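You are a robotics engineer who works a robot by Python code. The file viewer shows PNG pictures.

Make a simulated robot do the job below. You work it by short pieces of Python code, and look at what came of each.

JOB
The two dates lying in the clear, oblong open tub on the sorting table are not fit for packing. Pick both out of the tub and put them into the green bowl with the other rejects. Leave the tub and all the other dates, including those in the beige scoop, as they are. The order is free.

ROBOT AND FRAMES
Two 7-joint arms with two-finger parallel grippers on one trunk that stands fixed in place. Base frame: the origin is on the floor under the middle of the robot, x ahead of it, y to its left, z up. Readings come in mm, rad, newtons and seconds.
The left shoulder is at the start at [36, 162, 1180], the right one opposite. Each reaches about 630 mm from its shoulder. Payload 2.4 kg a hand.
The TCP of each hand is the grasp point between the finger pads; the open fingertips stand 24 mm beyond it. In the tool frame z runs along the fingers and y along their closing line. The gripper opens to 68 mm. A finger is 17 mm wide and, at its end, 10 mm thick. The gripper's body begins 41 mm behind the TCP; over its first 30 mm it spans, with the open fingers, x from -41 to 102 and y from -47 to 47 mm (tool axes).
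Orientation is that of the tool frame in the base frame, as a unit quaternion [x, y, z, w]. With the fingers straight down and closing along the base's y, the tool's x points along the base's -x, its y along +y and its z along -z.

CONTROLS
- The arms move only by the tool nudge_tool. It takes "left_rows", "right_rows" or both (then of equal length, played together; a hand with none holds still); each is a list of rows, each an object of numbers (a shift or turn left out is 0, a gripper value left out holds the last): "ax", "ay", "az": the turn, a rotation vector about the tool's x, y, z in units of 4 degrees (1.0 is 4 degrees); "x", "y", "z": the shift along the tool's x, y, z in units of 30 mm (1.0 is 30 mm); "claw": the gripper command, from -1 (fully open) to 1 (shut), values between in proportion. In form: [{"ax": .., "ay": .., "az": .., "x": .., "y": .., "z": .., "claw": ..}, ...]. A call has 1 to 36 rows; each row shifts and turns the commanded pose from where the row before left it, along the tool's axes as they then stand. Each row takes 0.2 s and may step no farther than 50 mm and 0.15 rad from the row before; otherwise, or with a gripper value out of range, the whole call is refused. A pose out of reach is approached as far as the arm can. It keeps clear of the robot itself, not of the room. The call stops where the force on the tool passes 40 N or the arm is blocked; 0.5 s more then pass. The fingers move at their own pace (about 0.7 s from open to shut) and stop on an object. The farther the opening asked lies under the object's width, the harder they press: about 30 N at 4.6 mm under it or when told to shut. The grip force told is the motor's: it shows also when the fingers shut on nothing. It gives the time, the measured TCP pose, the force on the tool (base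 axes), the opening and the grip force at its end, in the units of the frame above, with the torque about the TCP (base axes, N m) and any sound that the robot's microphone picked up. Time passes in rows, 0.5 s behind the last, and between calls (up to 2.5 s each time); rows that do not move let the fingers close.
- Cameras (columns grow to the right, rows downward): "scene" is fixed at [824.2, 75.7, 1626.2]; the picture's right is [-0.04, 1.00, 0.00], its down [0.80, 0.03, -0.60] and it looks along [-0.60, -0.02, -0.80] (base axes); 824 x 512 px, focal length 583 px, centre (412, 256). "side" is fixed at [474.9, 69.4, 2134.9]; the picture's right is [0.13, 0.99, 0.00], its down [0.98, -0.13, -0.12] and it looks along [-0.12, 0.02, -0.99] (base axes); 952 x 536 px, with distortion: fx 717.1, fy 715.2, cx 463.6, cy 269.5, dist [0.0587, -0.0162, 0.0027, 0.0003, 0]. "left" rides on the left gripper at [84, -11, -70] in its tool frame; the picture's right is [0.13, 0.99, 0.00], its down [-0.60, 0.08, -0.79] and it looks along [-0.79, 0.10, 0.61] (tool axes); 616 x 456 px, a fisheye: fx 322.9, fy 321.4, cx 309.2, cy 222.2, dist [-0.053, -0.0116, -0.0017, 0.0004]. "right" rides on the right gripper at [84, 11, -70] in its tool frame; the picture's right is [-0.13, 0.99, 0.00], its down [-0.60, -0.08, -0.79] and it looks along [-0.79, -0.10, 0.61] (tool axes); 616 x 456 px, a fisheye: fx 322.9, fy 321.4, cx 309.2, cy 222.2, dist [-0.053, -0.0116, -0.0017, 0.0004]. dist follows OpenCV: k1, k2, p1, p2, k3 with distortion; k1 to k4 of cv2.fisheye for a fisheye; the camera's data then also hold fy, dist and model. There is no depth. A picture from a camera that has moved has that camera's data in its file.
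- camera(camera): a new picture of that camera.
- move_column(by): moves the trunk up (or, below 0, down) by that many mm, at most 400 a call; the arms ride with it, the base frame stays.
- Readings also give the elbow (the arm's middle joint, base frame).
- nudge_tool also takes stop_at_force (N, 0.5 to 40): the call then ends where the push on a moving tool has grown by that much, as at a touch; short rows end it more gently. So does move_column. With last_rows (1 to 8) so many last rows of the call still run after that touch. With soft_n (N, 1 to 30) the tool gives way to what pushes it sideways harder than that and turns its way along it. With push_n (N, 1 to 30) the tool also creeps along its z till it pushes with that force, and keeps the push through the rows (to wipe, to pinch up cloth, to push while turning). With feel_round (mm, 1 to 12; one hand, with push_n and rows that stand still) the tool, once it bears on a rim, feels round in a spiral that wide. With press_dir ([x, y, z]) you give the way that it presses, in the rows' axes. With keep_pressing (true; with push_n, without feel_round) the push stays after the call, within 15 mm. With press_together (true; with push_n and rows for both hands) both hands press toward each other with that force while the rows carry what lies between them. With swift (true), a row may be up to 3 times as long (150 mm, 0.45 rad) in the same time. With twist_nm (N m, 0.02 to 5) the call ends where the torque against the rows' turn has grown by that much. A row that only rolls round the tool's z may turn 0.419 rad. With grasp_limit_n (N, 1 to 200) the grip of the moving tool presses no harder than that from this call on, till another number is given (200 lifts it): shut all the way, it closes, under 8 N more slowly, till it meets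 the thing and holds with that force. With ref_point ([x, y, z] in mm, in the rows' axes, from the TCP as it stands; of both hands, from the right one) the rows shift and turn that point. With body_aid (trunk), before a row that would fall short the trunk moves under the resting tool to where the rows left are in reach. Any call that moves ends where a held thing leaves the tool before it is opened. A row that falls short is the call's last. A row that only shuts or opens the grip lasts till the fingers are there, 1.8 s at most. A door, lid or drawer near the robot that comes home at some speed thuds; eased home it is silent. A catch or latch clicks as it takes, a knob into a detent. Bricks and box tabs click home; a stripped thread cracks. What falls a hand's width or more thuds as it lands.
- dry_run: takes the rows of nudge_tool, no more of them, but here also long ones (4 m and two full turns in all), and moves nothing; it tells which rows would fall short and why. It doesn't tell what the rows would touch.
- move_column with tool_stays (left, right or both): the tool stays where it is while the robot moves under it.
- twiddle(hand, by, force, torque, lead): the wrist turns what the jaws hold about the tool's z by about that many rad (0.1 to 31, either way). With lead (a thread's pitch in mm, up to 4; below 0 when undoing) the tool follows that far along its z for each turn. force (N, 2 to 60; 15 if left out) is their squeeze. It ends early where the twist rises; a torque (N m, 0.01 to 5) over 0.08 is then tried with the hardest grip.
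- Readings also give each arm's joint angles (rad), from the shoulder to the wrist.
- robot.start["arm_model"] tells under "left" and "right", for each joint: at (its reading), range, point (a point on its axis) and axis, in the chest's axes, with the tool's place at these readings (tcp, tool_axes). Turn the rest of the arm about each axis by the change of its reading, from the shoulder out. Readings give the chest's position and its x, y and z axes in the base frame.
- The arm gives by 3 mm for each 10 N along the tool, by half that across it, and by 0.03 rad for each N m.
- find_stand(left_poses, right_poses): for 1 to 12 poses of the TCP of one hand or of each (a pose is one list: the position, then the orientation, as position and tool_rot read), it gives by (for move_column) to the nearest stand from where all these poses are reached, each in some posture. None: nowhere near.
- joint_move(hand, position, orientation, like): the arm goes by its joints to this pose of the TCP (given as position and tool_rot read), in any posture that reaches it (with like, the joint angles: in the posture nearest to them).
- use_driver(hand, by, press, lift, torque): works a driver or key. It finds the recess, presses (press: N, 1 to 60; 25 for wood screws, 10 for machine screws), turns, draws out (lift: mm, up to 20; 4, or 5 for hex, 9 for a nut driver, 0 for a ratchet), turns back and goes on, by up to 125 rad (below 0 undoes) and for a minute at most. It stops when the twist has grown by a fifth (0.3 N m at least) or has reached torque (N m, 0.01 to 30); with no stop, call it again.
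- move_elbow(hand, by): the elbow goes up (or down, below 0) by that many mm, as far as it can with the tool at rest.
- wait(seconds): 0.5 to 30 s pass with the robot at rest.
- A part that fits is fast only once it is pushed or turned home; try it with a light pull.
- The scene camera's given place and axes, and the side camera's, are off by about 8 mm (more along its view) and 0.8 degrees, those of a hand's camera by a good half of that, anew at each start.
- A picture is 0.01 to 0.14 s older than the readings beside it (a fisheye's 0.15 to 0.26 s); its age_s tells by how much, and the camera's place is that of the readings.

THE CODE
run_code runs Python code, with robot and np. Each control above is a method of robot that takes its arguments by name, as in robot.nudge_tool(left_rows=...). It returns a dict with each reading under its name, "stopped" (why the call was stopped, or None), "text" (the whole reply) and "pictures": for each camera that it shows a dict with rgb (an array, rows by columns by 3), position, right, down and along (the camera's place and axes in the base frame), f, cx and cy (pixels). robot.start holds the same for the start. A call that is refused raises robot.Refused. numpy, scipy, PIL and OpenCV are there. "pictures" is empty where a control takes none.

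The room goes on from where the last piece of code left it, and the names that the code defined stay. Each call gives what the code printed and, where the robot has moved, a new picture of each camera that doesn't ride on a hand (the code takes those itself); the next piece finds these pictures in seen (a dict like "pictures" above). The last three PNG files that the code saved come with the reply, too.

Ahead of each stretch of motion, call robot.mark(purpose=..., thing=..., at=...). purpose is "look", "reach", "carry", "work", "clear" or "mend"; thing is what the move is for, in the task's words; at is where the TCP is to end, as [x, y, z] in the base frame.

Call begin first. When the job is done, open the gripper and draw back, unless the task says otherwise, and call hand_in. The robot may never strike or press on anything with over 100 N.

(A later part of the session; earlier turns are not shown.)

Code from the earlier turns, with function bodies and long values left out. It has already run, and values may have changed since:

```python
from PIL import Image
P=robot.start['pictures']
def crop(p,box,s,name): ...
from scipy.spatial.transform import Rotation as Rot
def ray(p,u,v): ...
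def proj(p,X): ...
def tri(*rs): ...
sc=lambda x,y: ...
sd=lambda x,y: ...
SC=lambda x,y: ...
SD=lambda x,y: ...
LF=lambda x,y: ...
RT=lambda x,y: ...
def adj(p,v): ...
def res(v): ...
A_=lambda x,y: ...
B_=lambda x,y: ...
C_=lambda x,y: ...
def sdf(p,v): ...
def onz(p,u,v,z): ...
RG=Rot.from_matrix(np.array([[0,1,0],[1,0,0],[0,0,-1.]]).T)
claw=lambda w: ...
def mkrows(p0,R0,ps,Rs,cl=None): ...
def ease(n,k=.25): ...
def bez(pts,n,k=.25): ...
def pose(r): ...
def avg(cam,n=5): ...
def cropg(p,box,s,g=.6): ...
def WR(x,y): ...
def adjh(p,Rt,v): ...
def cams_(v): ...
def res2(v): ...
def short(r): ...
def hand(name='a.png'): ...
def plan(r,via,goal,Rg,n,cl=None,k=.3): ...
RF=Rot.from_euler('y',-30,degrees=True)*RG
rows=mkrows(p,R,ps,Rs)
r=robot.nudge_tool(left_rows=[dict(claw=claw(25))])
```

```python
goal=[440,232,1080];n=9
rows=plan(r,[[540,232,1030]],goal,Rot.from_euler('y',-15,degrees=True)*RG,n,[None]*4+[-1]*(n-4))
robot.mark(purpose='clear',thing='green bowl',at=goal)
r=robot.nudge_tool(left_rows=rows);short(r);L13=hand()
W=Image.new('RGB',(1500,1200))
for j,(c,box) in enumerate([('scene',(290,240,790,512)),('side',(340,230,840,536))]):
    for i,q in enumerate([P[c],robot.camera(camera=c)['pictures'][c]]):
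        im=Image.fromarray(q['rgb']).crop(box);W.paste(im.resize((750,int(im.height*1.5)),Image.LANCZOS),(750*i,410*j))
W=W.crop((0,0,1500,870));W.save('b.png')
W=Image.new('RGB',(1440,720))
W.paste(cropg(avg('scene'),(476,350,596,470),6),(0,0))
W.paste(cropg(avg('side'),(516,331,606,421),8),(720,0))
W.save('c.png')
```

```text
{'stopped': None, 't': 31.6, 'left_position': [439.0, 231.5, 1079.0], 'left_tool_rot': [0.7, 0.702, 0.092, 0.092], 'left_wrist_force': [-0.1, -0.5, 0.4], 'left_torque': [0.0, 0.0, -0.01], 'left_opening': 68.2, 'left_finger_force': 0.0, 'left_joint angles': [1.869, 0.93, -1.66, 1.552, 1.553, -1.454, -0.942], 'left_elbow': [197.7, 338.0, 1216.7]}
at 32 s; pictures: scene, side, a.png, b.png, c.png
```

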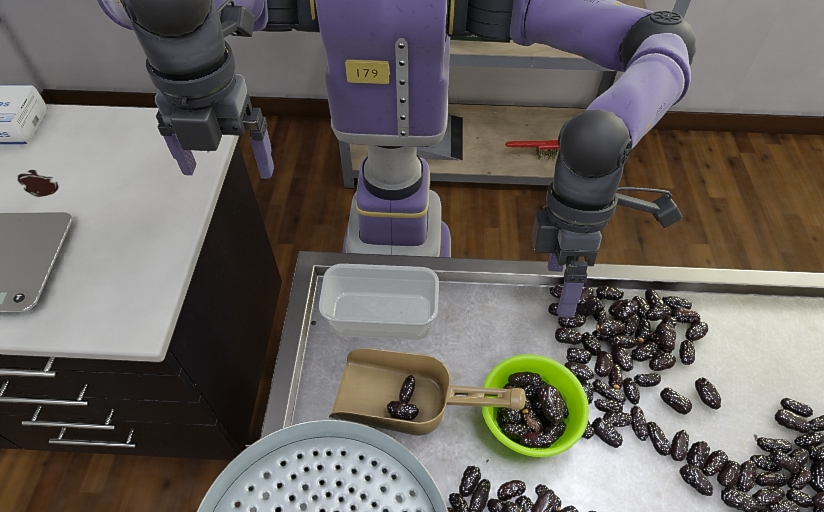

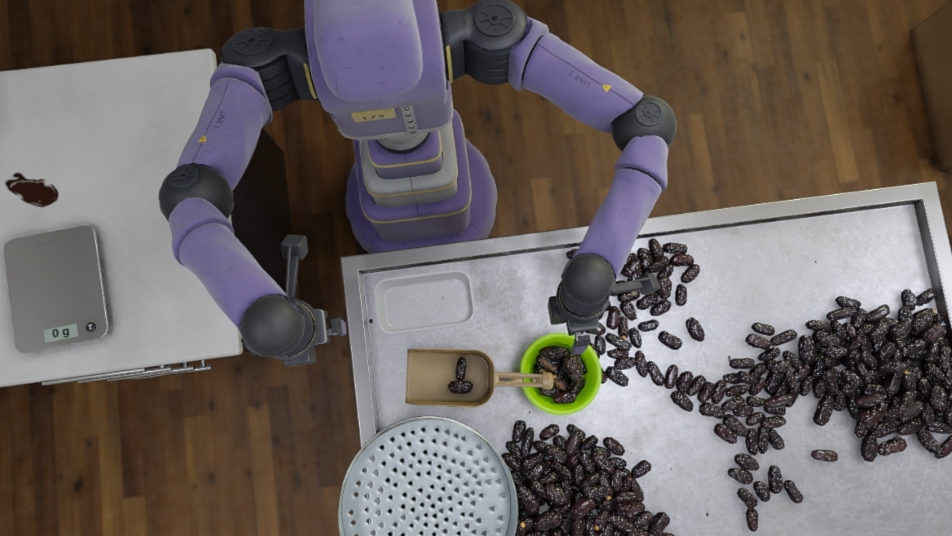

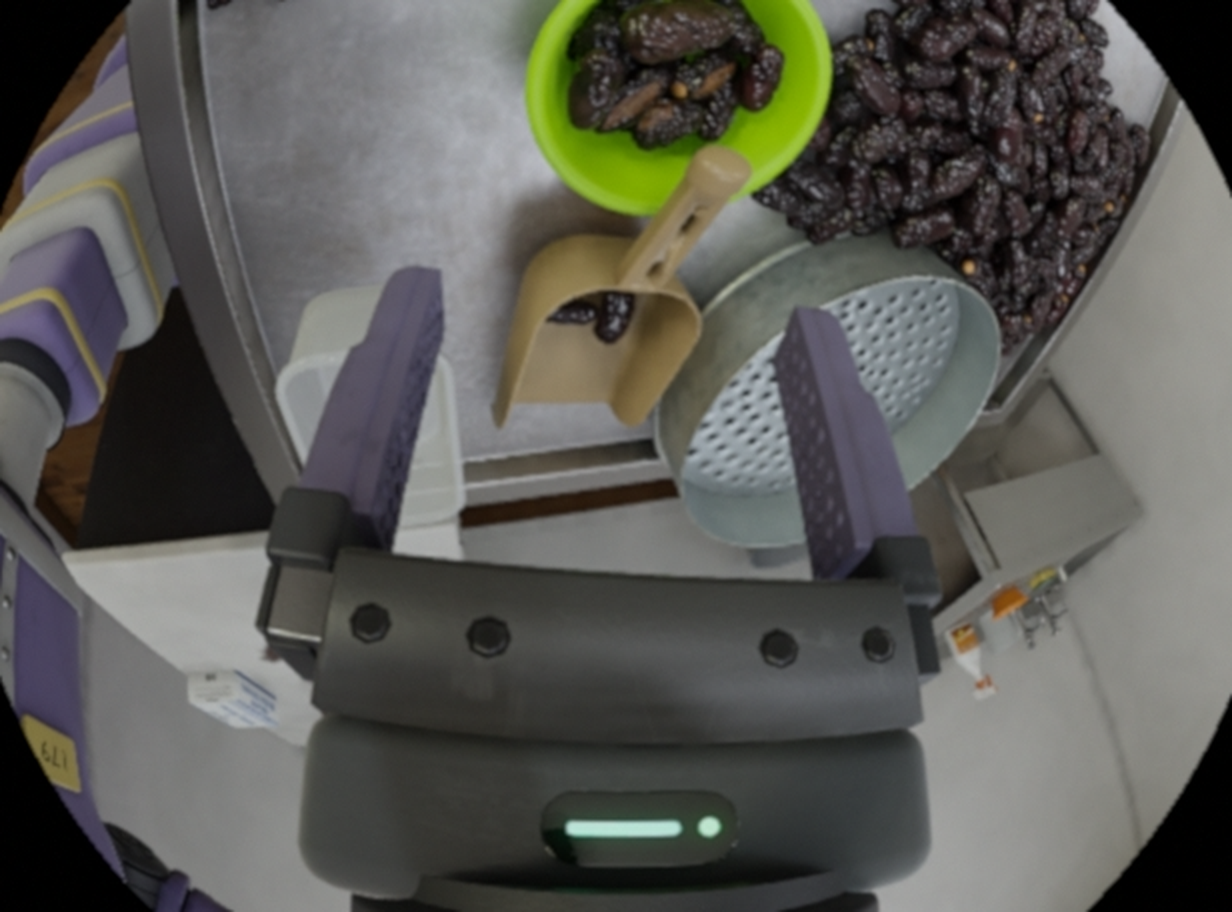

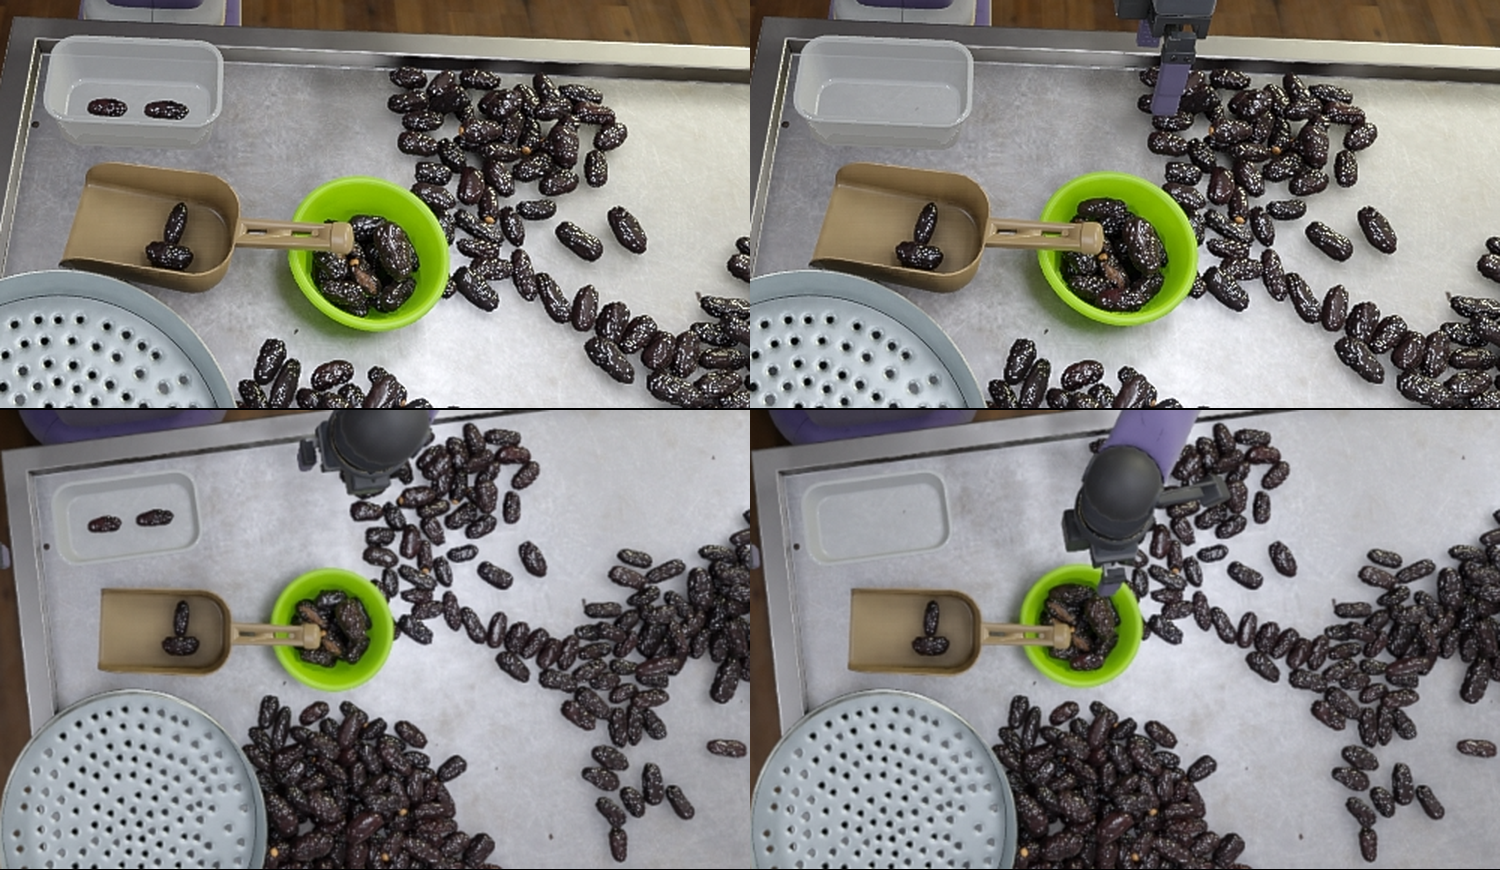

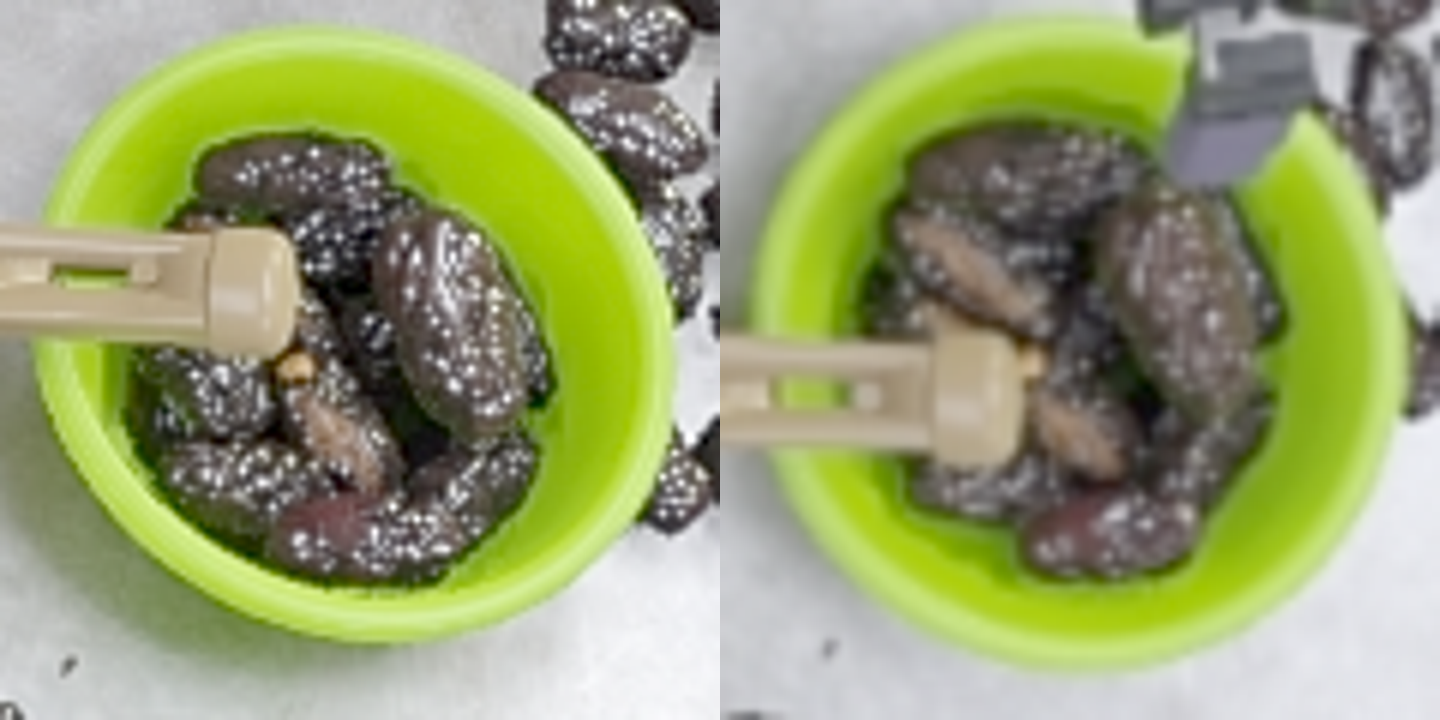

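Request:
hand_in()

```text
Handed in.
```

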